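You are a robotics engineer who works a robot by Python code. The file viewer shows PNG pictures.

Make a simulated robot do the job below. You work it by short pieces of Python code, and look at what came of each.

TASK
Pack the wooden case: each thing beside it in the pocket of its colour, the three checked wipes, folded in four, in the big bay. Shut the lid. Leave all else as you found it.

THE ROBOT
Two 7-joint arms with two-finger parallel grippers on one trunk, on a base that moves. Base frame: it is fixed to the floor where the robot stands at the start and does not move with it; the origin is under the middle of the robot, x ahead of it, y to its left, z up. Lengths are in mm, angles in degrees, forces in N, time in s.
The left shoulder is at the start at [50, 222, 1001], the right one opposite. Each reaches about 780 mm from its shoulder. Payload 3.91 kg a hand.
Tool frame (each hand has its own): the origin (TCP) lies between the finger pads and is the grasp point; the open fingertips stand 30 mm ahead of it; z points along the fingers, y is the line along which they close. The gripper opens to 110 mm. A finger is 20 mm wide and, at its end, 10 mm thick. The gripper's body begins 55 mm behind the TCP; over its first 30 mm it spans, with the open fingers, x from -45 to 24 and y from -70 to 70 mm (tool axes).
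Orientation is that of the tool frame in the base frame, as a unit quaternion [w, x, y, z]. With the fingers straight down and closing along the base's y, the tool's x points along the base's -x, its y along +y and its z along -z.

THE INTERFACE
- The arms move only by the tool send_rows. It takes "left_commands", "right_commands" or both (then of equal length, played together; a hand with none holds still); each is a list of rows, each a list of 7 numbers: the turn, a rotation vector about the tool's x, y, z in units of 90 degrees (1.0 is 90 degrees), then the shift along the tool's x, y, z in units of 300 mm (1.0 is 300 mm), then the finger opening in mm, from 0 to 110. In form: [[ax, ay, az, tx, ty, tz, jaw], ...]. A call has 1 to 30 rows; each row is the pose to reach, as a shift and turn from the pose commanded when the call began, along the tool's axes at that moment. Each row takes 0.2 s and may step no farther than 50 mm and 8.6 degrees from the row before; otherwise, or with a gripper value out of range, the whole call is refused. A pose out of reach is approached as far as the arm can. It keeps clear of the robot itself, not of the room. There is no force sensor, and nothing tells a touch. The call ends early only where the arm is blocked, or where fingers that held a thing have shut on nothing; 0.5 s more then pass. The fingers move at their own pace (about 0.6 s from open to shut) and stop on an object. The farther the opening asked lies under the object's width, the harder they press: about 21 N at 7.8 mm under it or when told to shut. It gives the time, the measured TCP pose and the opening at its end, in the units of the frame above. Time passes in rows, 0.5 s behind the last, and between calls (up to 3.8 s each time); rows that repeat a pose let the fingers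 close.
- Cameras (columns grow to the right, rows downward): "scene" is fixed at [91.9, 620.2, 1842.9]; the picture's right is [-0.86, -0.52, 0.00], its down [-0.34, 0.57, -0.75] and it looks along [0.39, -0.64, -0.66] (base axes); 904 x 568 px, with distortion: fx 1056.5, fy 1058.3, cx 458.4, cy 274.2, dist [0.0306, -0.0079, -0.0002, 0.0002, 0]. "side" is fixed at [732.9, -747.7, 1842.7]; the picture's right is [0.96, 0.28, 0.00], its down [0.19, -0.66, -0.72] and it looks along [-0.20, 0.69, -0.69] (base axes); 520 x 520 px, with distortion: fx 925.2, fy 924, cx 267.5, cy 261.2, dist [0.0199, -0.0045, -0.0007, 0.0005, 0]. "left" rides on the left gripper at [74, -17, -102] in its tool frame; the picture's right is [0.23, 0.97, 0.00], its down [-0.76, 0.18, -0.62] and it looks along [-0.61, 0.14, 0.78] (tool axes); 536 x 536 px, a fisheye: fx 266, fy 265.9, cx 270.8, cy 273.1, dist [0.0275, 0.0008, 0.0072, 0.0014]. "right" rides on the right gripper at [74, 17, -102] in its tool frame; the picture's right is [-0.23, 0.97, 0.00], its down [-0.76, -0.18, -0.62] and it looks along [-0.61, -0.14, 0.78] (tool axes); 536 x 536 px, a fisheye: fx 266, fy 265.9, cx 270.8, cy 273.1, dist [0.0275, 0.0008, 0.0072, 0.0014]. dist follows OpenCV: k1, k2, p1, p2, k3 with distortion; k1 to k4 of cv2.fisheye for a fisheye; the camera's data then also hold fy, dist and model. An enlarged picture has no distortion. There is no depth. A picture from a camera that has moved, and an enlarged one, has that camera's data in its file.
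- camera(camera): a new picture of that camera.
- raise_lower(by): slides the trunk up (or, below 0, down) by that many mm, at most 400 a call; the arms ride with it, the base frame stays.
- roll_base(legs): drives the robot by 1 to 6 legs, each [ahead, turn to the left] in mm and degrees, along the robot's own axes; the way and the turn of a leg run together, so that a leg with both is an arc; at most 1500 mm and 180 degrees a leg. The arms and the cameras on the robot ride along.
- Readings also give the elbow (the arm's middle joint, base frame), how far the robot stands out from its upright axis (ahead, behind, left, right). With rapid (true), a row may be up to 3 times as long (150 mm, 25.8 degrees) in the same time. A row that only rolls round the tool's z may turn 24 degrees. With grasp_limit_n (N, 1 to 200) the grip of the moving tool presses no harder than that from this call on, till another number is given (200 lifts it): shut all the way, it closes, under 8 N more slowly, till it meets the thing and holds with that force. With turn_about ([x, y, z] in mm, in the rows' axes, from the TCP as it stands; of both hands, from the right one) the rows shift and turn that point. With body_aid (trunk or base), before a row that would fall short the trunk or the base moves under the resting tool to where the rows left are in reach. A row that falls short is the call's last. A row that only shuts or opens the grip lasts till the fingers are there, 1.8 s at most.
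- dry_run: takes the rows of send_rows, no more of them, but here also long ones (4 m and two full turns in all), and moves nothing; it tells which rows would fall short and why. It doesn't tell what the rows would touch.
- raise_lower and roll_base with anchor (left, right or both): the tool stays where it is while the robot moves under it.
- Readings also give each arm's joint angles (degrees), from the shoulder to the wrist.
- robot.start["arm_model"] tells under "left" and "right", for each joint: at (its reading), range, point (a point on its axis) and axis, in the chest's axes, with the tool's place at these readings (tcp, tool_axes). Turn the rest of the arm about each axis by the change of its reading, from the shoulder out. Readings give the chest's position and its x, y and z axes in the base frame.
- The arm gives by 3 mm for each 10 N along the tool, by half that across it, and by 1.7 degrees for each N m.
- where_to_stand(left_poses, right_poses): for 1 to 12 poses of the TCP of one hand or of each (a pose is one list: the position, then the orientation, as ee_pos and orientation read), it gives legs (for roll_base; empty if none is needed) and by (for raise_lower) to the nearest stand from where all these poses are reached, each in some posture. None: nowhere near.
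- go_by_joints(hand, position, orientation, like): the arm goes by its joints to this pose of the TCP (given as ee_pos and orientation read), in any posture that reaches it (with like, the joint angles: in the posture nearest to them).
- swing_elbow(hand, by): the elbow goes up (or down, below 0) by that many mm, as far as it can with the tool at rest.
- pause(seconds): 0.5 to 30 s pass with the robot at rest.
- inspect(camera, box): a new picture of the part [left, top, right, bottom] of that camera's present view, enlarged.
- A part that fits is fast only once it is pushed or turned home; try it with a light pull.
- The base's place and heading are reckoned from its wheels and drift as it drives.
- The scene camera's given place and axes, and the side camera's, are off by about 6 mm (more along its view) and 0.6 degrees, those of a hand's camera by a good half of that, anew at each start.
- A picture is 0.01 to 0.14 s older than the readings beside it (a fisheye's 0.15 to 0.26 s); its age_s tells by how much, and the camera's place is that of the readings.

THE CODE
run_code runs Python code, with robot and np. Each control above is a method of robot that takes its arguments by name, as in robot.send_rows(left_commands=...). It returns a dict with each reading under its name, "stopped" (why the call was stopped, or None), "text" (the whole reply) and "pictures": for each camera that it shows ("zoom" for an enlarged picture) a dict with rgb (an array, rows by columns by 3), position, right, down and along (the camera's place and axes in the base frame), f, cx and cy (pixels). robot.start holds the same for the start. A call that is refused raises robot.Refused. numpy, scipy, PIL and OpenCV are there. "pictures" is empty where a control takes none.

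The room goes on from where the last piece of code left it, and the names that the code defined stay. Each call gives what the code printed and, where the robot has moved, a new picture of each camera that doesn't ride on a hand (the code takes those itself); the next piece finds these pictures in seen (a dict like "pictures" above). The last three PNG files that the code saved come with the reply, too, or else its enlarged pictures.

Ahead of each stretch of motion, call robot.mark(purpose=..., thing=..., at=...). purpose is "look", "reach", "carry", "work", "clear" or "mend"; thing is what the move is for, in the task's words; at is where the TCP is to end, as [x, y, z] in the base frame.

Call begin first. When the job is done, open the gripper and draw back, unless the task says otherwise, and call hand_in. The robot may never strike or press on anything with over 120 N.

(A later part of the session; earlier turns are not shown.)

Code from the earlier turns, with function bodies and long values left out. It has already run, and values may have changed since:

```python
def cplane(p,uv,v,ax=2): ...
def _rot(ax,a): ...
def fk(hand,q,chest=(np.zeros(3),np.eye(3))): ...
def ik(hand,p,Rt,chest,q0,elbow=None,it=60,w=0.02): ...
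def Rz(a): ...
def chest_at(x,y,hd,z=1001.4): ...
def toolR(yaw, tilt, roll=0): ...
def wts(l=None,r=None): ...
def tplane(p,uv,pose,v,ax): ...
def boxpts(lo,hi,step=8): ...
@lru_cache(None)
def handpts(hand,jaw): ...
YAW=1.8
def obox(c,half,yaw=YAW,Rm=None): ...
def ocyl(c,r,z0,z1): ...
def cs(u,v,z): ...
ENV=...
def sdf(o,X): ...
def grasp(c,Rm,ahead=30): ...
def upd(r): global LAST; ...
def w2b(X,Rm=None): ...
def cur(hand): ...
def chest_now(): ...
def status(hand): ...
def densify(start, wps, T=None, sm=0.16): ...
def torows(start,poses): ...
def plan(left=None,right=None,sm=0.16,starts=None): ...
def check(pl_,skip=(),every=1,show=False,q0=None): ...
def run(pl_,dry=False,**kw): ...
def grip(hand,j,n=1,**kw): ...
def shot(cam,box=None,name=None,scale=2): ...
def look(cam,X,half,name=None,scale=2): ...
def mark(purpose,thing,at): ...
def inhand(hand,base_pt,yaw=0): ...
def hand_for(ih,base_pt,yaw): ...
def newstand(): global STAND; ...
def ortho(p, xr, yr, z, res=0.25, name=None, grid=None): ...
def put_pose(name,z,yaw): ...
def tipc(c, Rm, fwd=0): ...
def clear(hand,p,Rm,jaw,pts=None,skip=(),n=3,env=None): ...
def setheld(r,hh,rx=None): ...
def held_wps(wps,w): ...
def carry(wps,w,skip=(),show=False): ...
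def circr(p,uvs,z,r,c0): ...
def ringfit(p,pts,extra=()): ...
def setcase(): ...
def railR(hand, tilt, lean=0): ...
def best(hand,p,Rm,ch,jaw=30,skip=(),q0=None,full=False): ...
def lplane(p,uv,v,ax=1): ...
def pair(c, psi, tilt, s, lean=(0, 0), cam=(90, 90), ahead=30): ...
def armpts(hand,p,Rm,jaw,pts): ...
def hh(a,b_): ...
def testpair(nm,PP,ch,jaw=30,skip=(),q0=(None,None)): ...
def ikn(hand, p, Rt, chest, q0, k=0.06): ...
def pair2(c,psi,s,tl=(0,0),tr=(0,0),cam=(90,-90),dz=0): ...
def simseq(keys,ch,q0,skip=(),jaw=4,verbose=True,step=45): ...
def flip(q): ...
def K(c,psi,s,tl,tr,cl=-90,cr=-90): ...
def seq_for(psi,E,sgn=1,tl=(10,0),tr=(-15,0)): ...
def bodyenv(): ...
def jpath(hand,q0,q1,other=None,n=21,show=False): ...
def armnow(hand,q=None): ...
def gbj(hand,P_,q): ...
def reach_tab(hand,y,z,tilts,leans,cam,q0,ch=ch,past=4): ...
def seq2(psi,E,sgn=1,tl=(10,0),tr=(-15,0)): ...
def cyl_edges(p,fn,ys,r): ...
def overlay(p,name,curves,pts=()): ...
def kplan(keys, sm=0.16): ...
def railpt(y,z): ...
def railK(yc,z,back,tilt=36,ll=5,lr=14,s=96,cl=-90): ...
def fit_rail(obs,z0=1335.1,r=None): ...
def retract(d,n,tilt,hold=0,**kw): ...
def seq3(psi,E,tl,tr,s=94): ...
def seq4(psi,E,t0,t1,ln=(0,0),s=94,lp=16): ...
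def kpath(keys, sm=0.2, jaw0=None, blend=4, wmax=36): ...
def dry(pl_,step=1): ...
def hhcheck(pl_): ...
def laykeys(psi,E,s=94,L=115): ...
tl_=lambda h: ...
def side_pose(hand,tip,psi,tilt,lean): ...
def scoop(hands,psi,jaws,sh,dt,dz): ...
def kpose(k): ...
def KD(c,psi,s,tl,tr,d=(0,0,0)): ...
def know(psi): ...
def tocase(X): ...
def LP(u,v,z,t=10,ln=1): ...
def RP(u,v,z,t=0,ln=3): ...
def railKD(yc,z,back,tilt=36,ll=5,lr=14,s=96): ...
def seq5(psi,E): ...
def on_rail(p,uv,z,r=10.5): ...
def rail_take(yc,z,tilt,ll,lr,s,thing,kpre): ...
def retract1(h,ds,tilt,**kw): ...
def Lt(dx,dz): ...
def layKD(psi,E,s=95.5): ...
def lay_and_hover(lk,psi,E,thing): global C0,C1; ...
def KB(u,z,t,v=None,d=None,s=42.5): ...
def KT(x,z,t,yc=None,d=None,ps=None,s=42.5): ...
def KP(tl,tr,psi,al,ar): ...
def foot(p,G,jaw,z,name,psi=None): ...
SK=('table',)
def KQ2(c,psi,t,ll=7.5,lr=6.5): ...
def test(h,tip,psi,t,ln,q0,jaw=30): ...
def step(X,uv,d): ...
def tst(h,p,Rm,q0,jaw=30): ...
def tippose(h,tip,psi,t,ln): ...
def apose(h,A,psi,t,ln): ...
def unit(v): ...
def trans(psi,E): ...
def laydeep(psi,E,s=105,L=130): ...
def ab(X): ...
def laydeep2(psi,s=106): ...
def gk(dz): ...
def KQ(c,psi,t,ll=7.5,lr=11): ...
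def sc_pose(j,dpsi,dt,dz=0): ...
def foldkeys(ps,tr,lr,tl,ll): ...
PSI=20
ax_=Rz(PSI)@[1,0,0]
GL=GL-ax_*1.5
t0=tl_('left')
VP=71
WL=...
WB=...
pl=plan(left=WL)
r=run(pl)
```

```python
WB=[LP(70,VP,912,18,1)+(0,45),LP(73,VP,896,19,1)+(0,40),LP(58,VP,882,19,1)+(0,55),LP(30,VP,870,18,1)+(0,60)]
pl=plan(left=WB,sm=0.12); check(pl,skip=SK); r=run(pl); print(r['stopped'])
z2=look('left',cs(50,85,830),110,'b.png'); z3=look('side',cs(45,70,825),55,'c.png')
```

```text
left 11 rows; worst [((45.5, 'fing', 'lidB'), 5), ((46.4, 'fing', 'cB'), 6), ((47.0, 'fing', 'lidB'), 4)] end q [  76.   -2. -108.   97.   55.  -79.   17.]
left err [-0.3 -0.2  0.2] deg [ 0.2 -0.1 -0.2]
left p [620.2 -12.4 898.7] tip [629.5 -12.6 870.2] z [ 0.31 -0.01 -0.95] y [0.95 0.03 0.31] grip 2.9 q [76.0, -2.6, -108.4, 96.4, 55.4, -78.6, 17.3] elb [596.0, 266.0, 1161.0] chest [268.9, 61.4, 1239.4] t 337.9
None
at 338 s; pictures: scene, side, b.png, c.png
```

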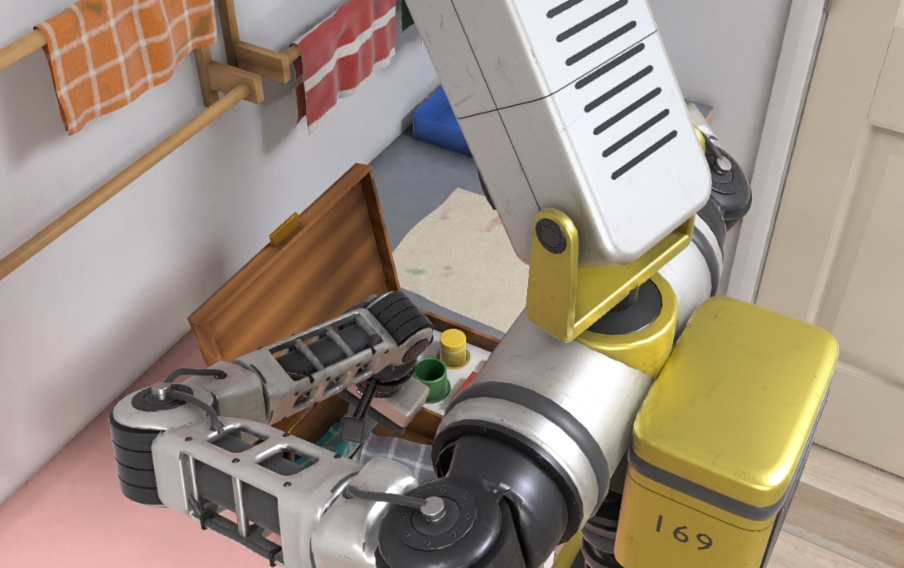

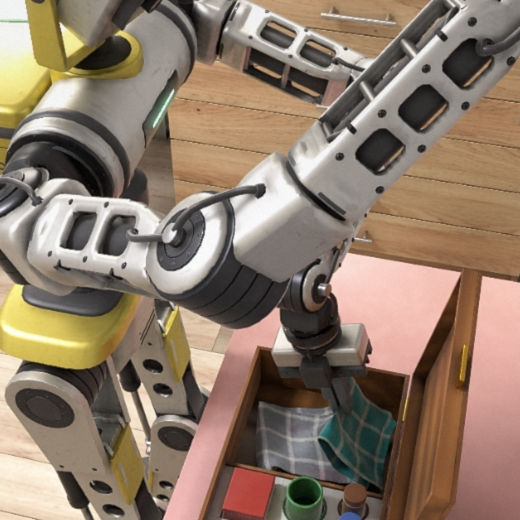

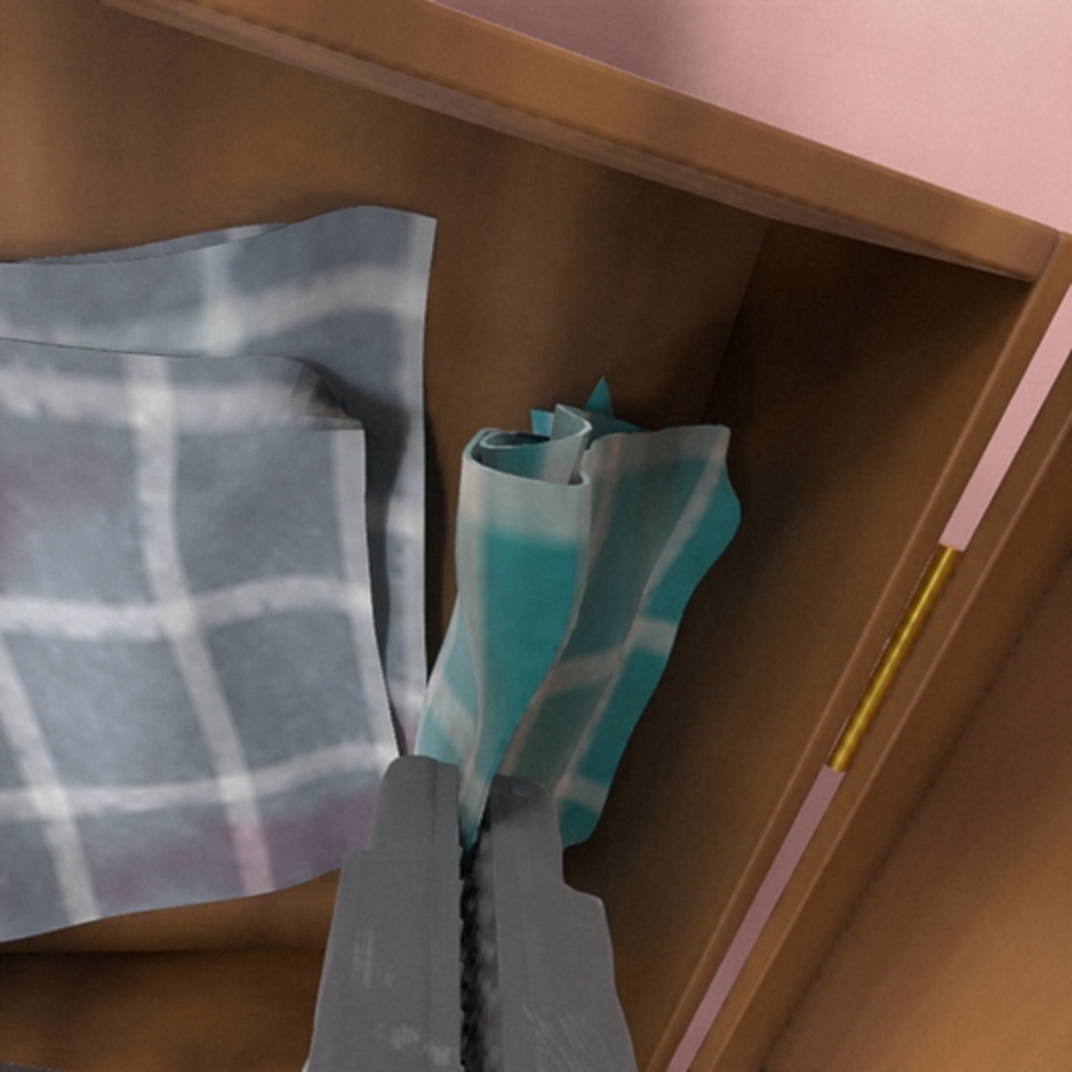

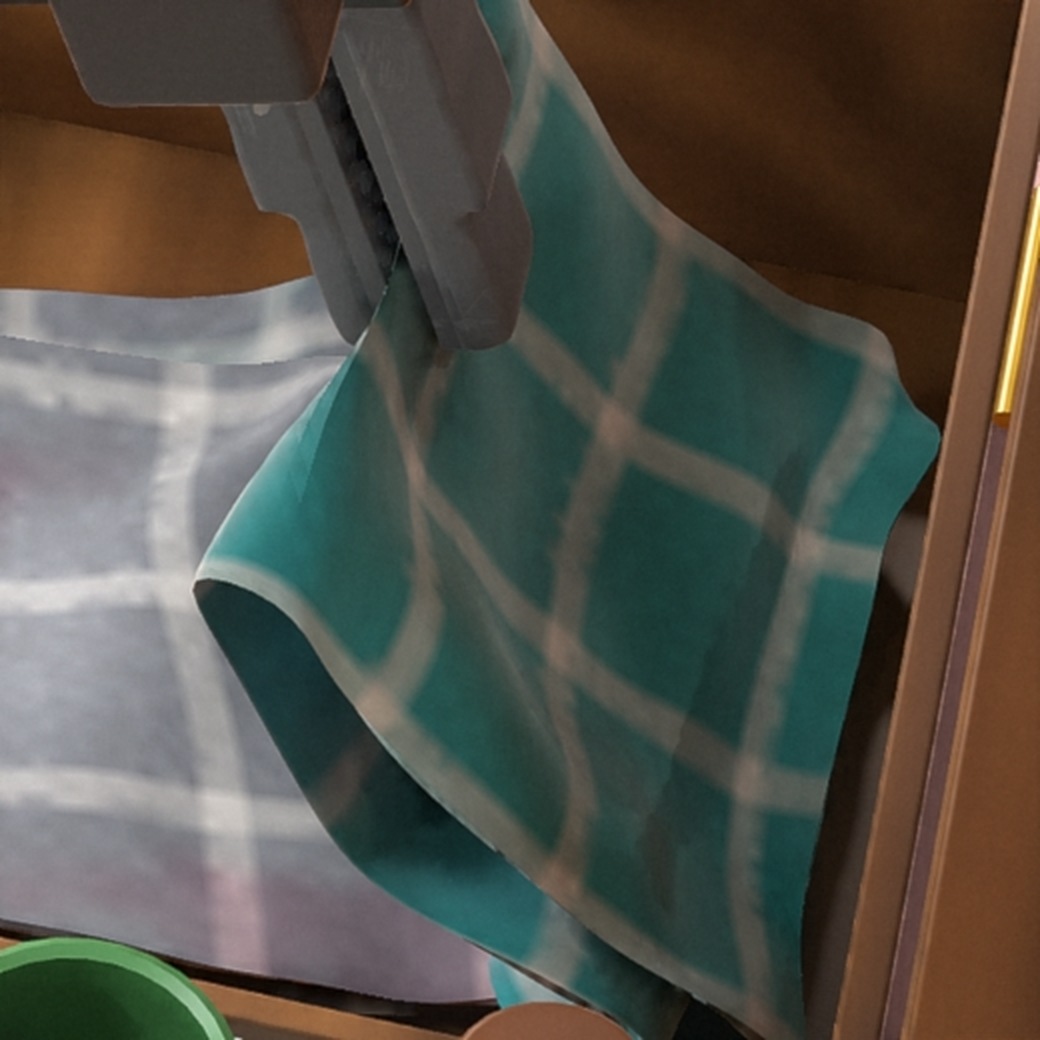

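```python
z2=look('left',cs(68,105,800),45,'a.png'); z3=look('side',cs(55,15,800),28,'b.png'); z4=look('scene',cs(65,90,805),40,'c.png',scale=1)
```

```text
at 338 s; pictures: a.png, b.png, c.png
```

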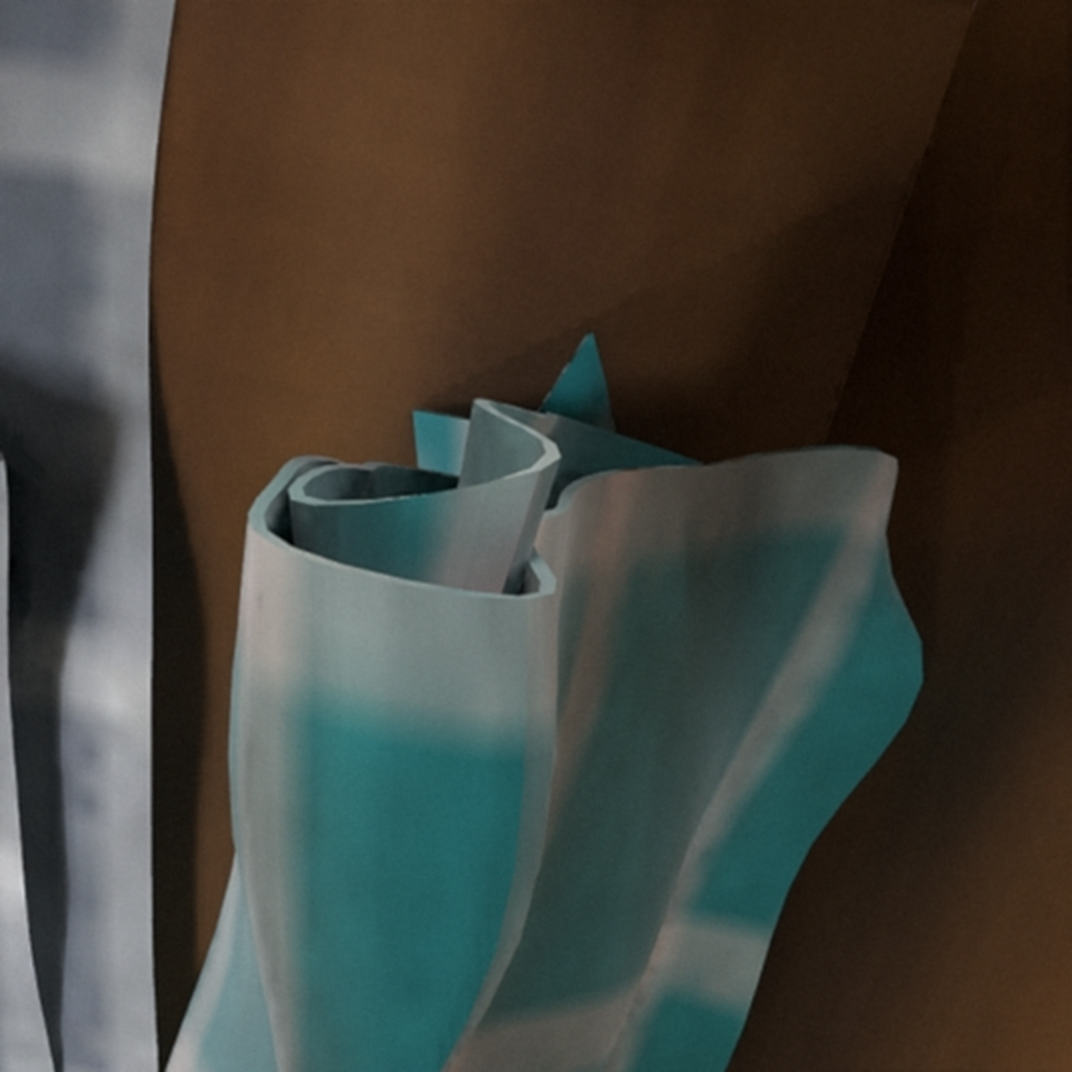

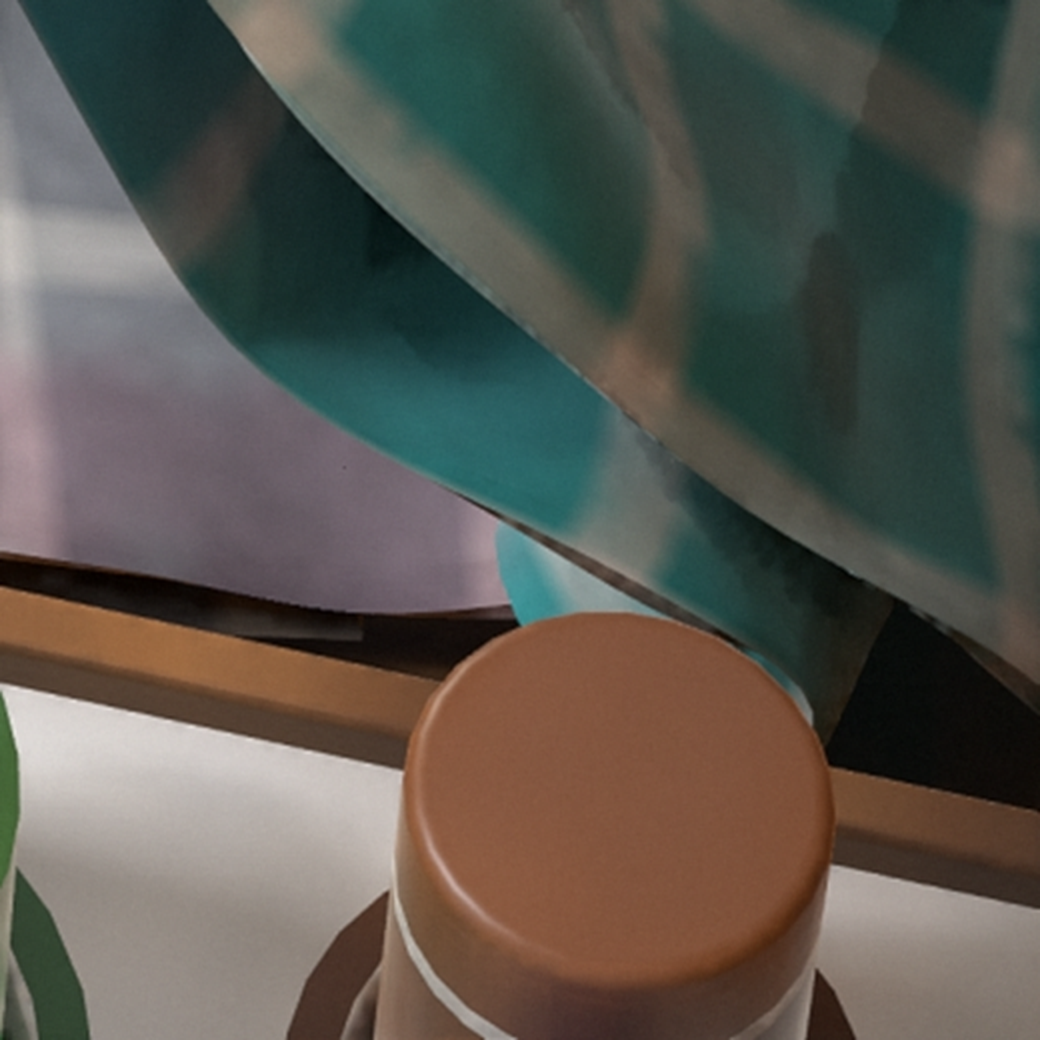

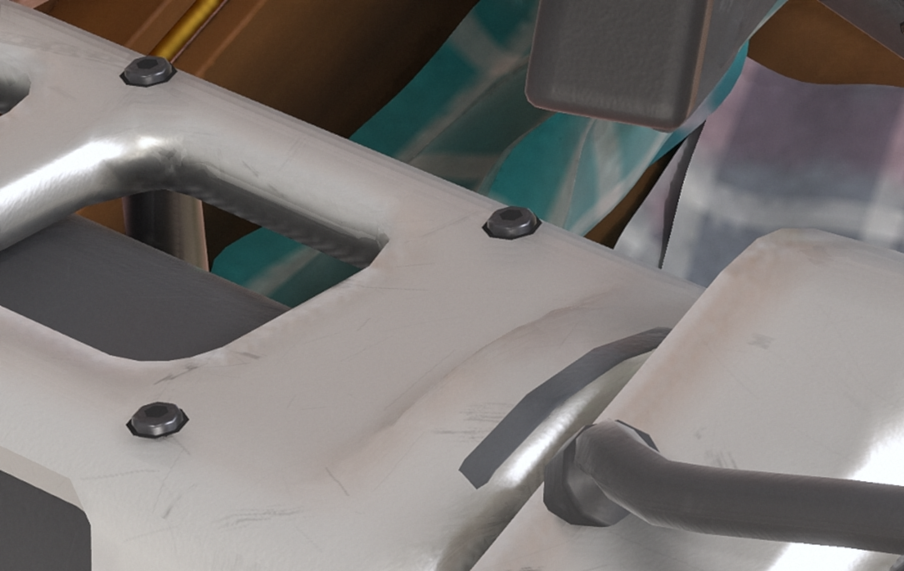

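```python
for nm,uv in (('c2',(415,412)),('c2 edge',(468,420)),('c2 end',(422,470)),('c3',(590,335)),('c3b',(545,405)),('c3c',(612,428)),('top',(895,460)),('top2',(922,680)),('grey',(152,300))):
    print(nm,[tocase(cplane(z2,uv,z)).round(0)[:2] for z in (785,795,805)])
print(tocase(z2['position']), tocase(tl_('left')))
print('tube',[tocase(cplane(z3,(497,545),z)).round(0)[:2] for z in (785,795,805)])
```

```text
c2 [array([ 63., 113.]), array([ 59., 115.]), array([ 54., 117.])]
c2 edge [array([ 68., 114.]), array([ 63., 115.]), array([ 59., 117.])]
c2 end [array([ 65., 110.]), array([ 61., 111.]), array([ 56., 113.])]
c3 [array([ 77., 121.]), array([ 72., 122.]), array([ 66., 124.])]
c3b [array([ 74., 116.]), array([ 69., 117.]), array([ 64., 119.])]
c3c [array([ 81., 115.]), array([ 76., 117.]), array([ 70., 118.])]
top [array([108., 117.]), array([102., 118.]), array([ 95., 120.])]
top2 [array([119., 100.]), array([112., 102.]), array([105., 105.])]
grey [array([ 40., 117.]), array([ 37., 119.]), array([ 33., 120.])]
[-25.8 149.8 990. ] [ 29.8  70.9 870.2]
tube [array([53., 23.]), array([53., 16.]), array([54., 10.])]
at 338 s; pictures: none, as the robot has not moved
```

```python
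WB=[LP(6,VP,860,17,1)+(0,55),LP(-18,VP,834,16,1)+(0,60),LP(-29,VP,809,16,1)+(0,45)]
pl=plan(left=WB,sm=0.12); check(pl,skip=SK); r=run(pl); print(r['stopped'])
z2=look('left',cs(10,85,805),130,'b.png'); z3=look('side',cs(5,70,805),62,'c.png')
```

```text
left 11 rows; worst [((18.8, 'body', 'cF'), 10), ((18.9, 'body', 'cF'), 9), ((20.2, 'body', 'cF'), 8)] end q [  68.   -5. -115.   96.   48.  -77.   25.]
left err [-0.1 -0.1 -0.2] deg [-0.4 -0.   0.2]
left p [562.4 -14.2 837.6] tip [570.7 -14.6 808.8] z [ 0.28 -0.01 -0.96] y [0.96 0.04 0.28] grip 2.9 q [67.8, -5.2, -115.2, 96.6, 48.2, -76.6, 25.3] elb [580.0, 252.0, 1120.0] chest [269.0, 61.4, 1239.4] t 340.3
None
at 340 s; pictures: scene, side, b.png, c.png
```

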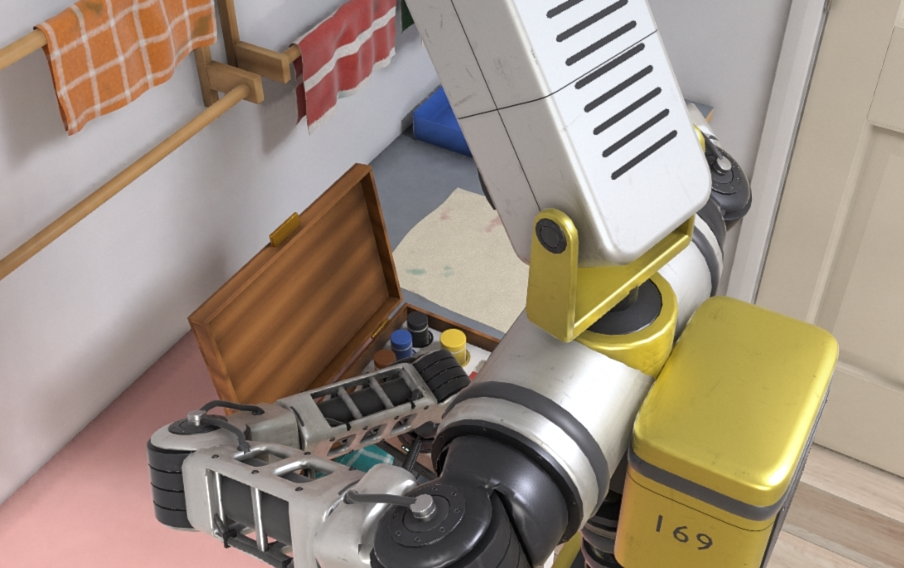

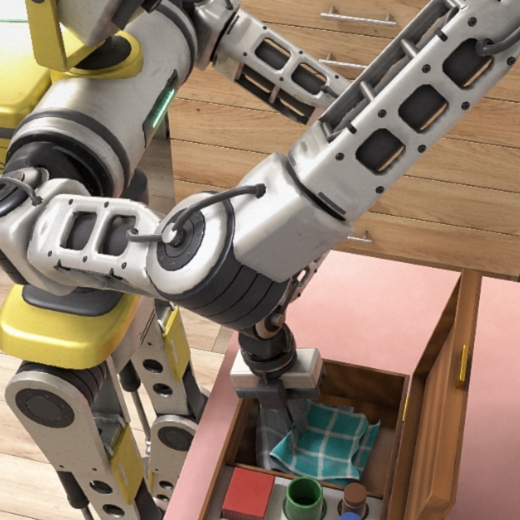

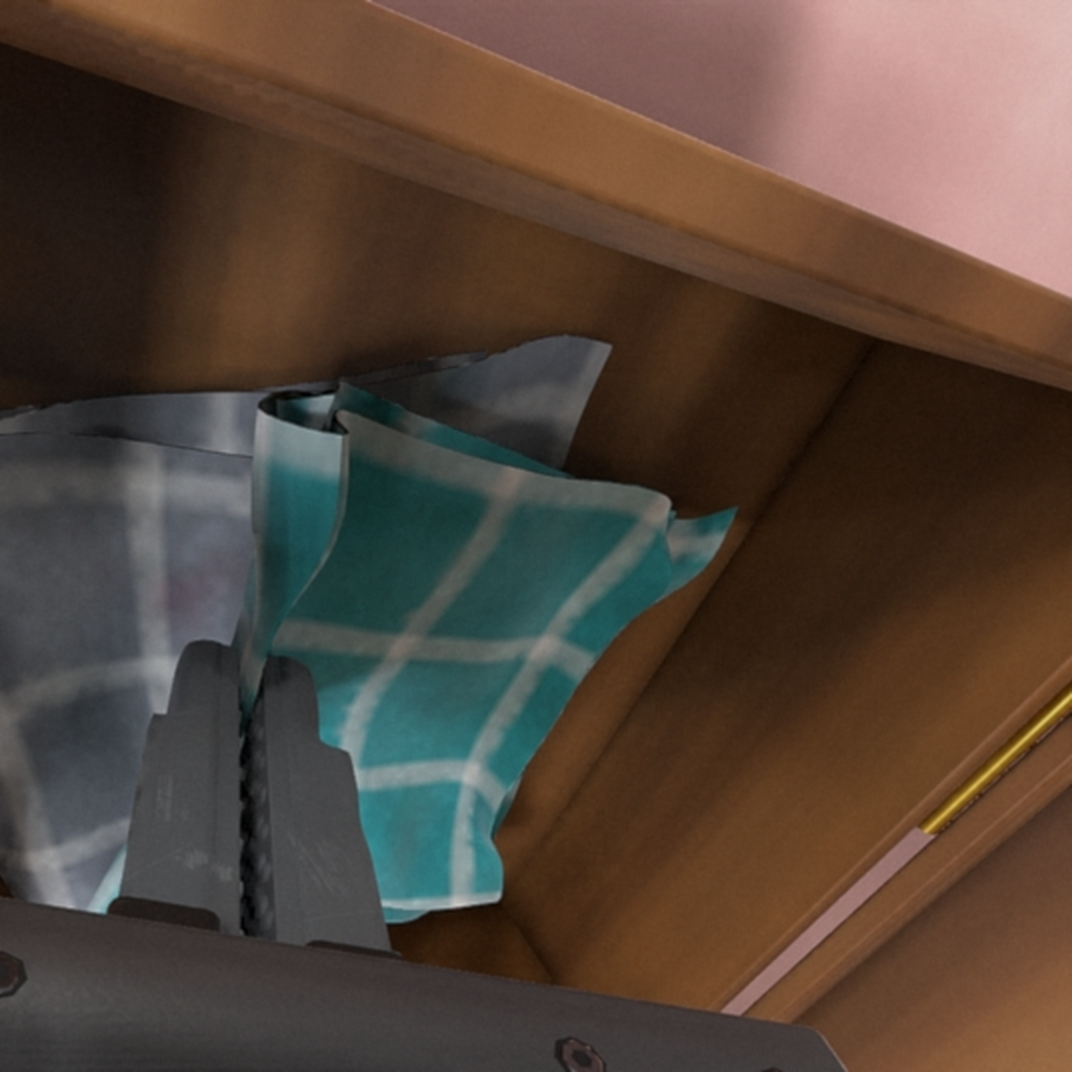

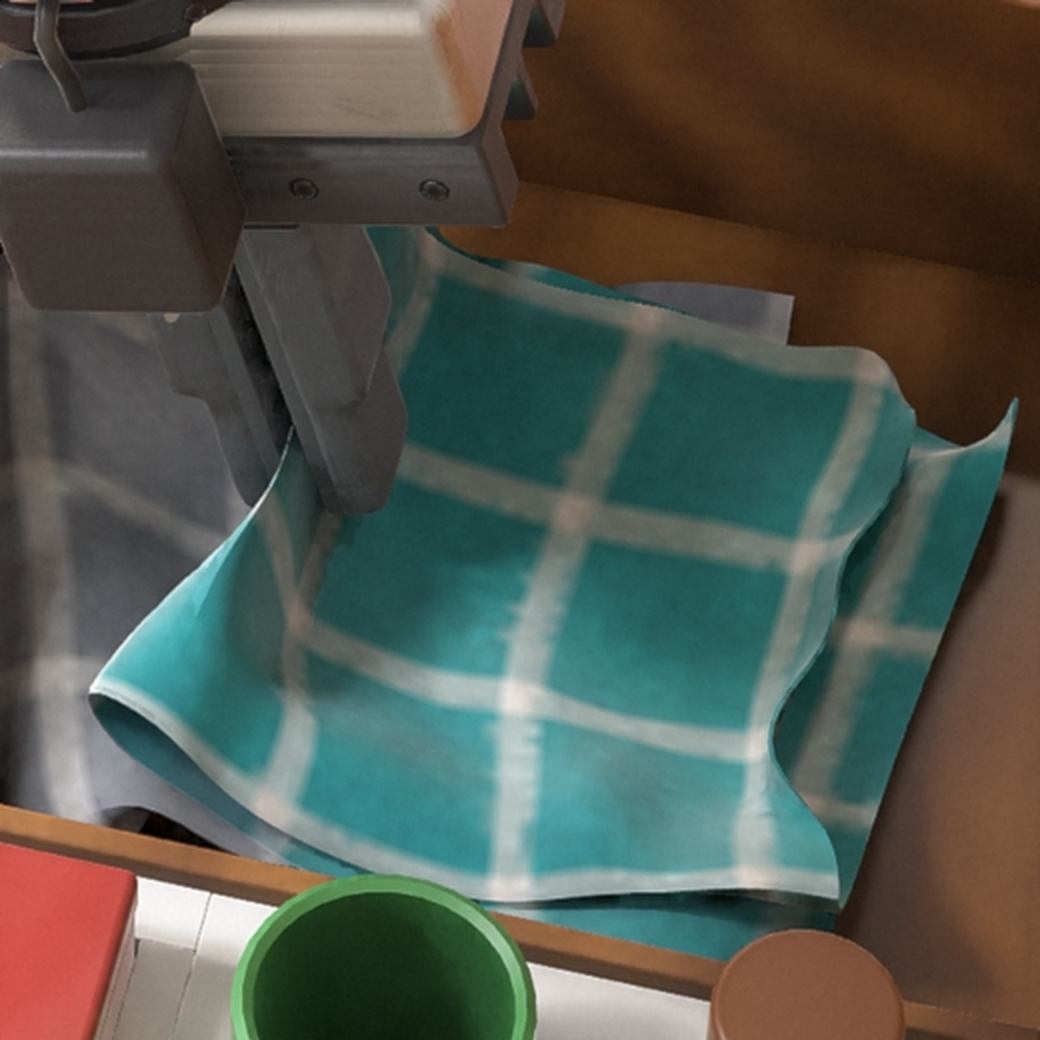

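```python
WB=[LP(-31,VP,814,16,1)+(22,9),LP(-36,VP,826,16,1)+(32,30),LP(-44,VP,855,15,1)+(34,70),LP(-30,VP+3,925,16,2)+(38,130)]
pl=plan(left=WB,sm=0.12); check(pl,skip=SK); mark('clear','teal checked wipe',WB[-1][0]); r=run(pl); print(r['stopped'])
z2=look('left',cs(5,70,805),115,'b.png'); z3=look('side',cs(5,70,805),62,'c.png')
```

```text
left 12 rows; worst [((19.3, 'body', 'cF'), 0), ((20.9, 'body', 'cF'), 1), ((22.9, 'body', 'cF'), 2)] end q [  79.   -2. -103.  110.   60.  -88.   26.]
left err [-0.2 -0.7  0.2] deg [ 0.4 -0.1 -0. ]
left p [561.2 -11.3 954. ] tip [569.5 -11.9 925.2] z [ 0.28 -0.02 -0.96] y [0.96 0.03 0.28] grip 38.9 q [79.3, -2.7, -102.7, 110.2, 60.3, -87.9, 25.7] elb [601.0, 265.0, 1179.0] chest [268.9, 61.4, 1238.5] t 343.1
None
at 343 s; pictures: scene, side, b.png, c.png
```

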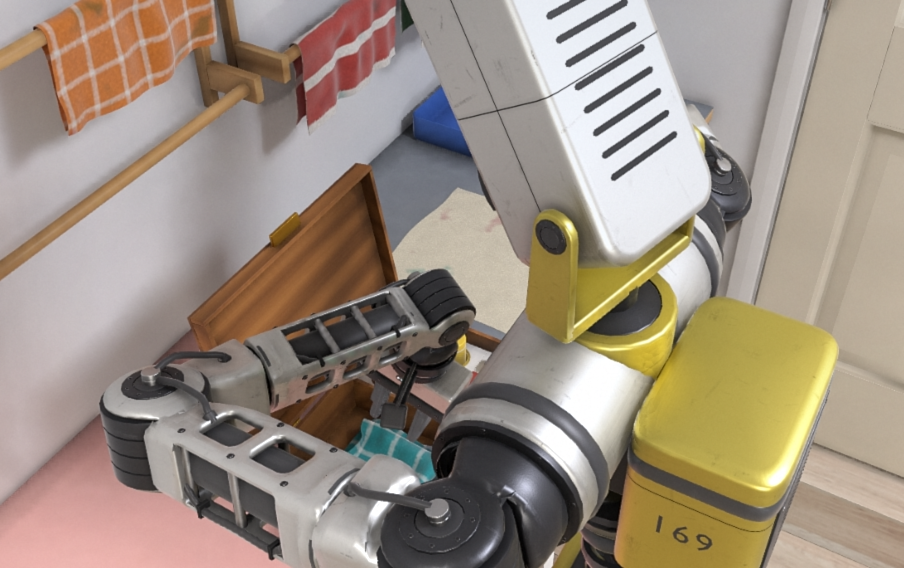

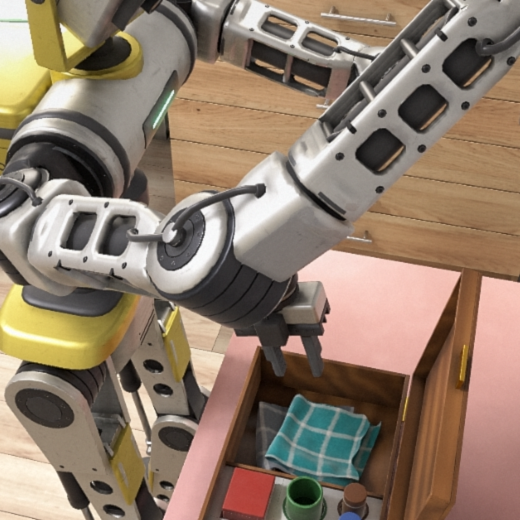

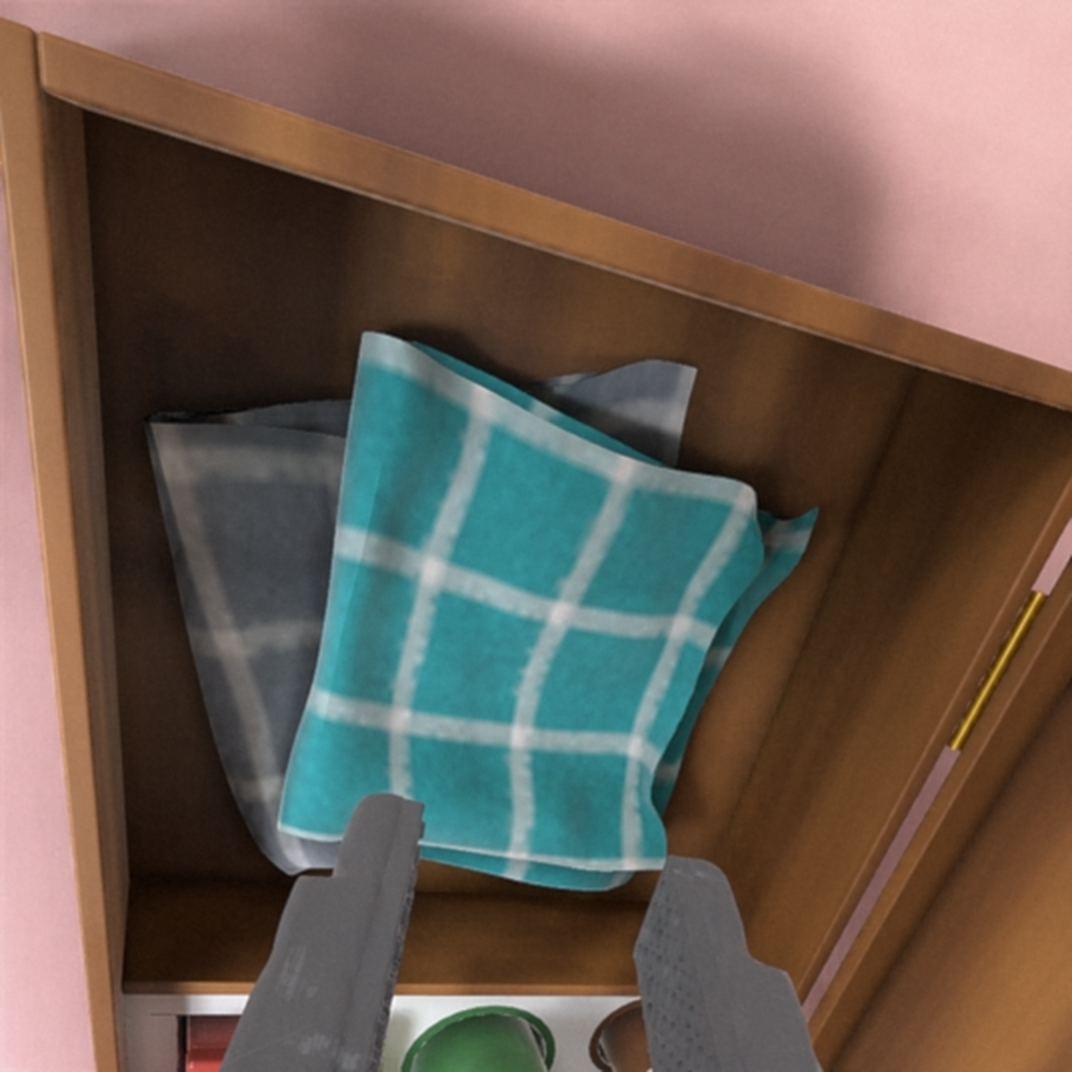

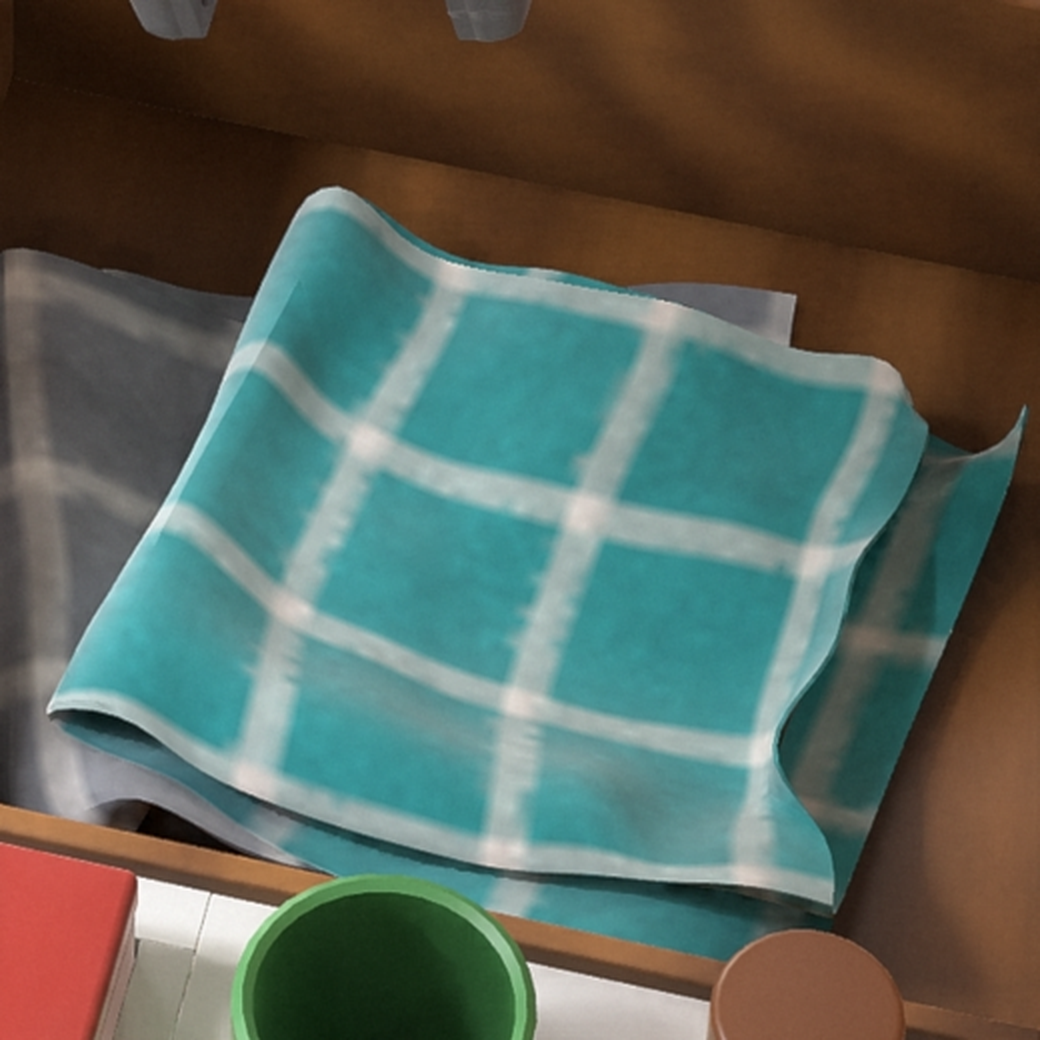

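```python
import inspect as _i
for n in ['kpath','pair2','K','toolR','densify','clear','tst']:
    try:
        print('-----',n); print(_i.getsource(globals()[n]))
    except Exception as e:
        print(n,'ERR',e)
print({k:(v if len(str(v))<200 else '...') for k,v in ENV.items()})
ps=shot('scene',name='a.png',scale=1); pd=shot('side',name='b.png',scale=2); pr=shot('right',name='c.png',scale=2)
```

```text
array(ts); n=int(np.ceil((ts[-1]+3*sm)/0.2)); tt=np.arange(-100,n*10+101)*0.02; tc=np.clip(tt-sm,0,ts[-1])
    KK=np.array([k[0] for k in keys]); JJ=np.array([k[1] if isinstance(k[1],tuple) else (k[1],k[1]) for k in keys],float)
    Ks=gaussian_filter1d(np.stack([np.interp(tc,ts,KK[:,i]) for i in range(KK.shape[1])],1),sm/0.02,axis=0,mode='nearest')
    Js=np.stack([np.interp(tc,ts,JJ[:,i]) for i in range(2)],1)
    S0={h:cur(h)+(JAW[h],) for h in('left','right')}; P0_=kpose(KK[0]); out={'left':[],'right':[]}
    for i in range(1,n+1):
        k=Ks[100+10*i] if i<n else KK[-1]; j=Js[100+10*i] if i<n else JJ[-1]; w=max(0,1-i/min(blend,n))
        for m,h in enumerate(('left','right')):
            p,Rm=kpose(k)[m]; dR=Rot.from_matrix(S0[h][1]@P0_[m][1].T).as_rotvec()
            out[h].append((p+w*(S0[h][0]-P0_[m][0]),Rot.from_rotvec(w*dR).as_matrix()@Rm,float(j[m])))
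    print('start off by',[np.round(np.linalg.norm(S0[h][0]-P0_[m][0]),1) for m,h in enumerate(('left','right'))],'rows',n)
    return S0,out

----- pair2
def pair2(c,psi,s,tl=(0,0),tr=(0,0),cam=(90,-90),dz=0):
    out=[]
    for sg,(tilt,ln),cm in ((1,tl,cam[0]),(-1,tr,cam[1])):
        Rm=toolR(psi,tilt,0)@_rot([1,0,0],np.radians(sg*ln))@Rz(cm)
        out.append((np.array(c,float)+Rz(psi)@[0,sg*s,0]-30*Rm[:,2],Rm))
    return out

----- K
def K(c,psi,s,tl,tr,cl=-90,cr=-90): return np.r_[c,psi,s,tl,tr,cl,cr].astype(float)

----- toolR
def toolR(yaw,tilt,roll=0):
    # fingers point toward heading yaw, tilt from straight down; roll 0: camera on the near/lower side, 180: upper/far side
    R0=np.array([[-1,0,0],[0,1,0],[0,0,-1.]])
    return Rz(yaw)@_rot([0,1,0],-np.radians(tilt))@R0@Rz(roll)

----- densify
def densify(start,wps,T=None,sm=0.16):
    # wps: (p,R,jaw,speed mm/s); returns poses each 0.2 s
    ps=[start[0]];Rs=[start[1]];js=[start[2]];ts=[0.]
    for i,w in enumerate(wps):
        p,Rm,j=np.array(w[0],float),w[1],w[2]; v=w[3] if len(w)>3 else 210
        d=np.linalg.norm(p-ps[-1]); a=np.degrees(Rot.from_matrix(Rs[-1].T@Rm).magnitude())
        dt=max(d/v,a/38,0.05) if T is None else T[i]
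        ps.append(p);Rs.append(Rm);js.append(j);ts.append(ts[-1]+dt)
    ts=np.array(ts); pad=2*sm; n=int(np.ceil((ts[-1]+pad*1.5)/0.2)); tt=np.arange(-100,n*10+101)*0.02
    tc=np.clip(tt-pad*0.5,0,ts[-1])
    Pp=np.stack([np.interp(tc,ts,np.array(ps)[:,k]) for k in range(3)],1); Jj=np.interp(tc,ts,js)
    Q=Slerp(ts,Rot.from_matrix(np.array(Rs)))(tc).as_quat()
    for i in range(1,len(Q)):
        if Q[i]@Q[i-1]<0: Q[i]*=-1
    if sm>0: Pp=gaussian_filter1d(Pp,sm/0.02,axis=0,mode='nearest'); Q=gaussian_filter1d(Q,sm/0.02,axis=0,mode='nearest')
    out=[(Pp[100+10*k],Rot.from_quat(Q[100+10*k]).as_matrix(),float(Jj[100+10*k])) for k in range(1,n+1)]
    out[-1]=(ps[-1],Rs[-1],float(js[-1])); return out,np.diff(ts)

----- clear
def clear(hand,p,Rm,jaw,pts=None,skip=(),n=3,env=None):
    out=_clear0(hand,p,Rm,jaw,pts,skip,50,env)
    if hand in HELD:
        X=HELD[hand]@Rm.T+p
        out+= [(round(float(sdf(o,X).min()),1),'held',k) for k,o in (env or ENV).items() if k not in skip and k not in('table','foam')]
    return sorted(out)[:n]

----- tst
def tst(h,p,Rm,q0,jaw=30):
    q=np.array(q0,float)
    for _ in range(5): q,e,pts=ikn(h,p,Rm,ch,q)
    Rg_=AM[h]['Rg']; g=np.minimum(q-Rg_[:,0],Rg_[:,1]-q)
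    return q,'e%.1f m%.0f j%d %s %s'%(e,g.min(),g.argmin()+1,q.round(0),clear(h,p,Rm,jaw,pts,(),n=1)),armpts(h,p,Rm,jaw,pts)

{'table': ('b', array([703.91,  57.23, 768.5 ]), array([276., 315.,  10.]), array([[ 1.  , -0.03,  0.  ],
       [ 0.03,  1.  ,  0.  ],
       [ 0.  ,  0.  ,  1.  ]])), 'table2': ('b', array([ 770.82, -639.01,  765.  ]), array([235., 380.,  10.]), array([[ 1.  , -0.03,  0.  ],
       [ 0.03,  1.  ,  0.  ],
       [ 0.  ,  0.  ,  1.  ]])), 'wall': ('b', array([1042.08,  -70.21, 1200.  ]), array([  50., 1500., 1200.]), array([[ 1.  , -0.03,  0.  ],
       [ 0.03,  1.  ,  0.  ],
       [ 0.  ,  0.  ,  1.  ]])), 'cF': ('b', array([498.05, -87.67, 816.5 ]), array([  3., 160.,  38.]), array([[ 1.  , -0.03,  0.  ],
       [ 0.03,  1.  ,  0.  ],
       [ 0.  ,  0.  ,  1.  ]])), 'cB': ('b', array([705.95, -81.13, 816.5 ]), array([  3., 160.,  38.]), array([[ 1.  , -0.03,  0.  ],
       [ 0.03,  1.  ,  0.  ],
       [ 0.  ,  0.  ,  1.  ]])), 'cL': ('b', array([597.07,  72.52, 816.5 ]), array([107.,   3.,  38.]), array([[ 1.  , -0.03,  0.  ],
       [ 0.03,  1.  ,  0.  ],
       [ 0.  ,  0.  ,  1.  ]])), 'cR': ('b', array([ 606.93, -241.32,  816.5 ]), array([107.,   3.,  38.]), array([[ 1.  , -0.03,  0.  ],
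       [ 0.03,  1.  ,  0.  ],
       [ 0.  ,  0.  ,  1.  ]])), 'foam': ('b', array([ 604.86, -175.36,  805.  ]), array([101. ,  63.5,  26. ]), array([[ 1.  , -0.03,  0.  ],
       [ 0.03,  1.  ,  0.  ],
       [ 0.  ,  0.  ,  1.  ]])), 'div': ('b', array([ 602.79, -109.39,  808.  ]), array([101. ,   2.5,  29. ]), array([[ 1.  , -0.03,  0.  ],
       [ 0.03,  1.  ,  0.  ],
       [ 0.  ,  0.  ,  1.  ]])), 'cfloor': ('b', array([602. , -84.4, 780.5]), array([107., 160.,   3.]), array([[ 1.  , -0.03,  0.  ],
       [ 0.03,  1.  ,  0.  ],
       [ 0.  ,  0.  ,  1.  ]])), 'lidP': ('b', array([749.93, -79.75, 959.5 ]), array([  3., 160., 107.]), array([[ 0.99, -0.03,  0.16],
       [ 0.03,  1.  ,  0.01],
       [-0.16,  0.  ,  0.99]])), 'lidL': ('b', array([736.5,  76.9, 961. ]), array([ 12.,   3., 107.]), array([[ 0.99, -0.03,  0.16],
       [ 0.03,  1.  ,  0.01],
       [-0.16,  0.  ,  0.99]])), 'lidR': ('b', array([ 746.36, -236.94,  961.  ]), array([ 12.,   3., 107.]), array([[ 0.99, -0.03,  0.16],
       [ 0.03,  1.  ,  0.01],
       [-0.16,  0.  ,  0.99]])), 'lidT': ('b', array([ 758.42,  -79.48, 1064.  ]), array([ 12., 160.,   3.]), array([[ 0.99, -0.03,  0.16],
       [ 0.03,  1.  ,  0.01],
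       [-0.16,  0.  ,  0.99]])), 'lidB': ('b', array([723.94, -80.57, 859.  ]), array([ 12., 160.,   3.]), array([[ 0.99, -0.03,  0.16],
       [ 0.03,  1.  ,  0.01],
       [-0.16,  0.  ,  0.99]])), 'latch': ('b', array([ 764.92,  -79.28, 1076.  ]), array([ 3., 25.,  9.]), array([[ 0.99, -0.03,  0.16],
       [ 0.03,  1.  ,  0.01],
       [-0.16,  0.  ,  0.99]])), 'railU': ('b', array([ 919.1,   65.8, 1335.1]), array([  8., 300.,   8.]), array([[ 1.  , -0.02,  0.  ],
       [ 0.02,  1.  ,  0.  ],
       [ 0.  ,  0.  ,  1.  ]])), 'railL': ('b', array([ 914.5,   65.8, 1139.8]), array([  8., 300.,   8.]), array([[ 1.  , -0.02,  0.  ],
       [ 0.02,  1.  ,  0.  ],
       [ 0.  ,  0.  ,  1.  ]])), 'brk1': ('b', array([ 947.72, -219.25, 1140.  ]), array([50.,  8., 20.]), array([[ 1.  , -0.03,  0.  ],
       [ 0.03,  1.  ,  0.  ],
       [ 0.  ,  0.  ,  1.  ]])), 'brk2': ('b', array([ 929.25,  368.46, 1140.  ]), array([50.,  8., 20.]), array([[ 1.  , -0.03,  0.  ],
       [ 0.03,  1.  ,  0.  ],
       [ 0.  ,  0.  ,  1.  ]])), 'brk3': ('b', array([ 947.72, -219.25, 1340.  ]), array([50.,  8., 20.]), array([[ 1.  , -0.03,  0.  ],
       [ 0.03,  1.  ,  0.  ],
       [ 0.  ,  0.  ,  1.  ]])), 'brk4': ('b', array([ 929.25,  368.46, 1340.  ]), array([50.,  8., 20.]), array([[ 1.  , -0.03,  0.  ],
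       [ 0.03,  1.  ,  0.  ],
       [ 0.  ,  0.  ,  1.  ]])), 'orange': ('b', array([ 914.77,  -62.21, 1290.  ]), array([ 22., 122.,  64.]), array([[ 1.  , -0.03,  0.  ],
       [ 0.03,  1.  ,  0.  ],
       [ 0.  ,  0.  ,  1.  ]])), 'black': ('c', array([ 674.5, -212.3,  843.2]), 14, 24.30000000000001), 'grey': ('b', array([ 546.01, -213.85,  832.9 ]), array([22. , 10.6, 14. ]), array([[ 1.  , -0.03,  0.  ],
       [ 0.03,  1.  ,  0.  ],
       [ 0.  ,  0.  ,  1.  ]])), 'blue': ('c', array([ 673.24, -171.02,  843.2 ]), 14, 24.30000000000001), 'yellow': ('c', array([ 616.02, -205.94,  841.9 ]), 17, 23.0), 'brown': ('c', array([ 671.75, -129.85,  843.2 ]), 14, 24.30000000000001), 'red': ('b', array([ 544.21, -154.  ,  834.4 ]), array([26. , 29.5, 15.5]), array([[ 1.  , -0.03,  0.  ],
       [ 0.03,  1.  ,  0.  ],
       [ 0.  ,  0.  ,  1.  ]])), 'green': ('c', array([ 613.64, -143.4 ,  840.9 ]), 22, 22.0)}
at 343 s; pictures: a.png, b.png, c.png
```

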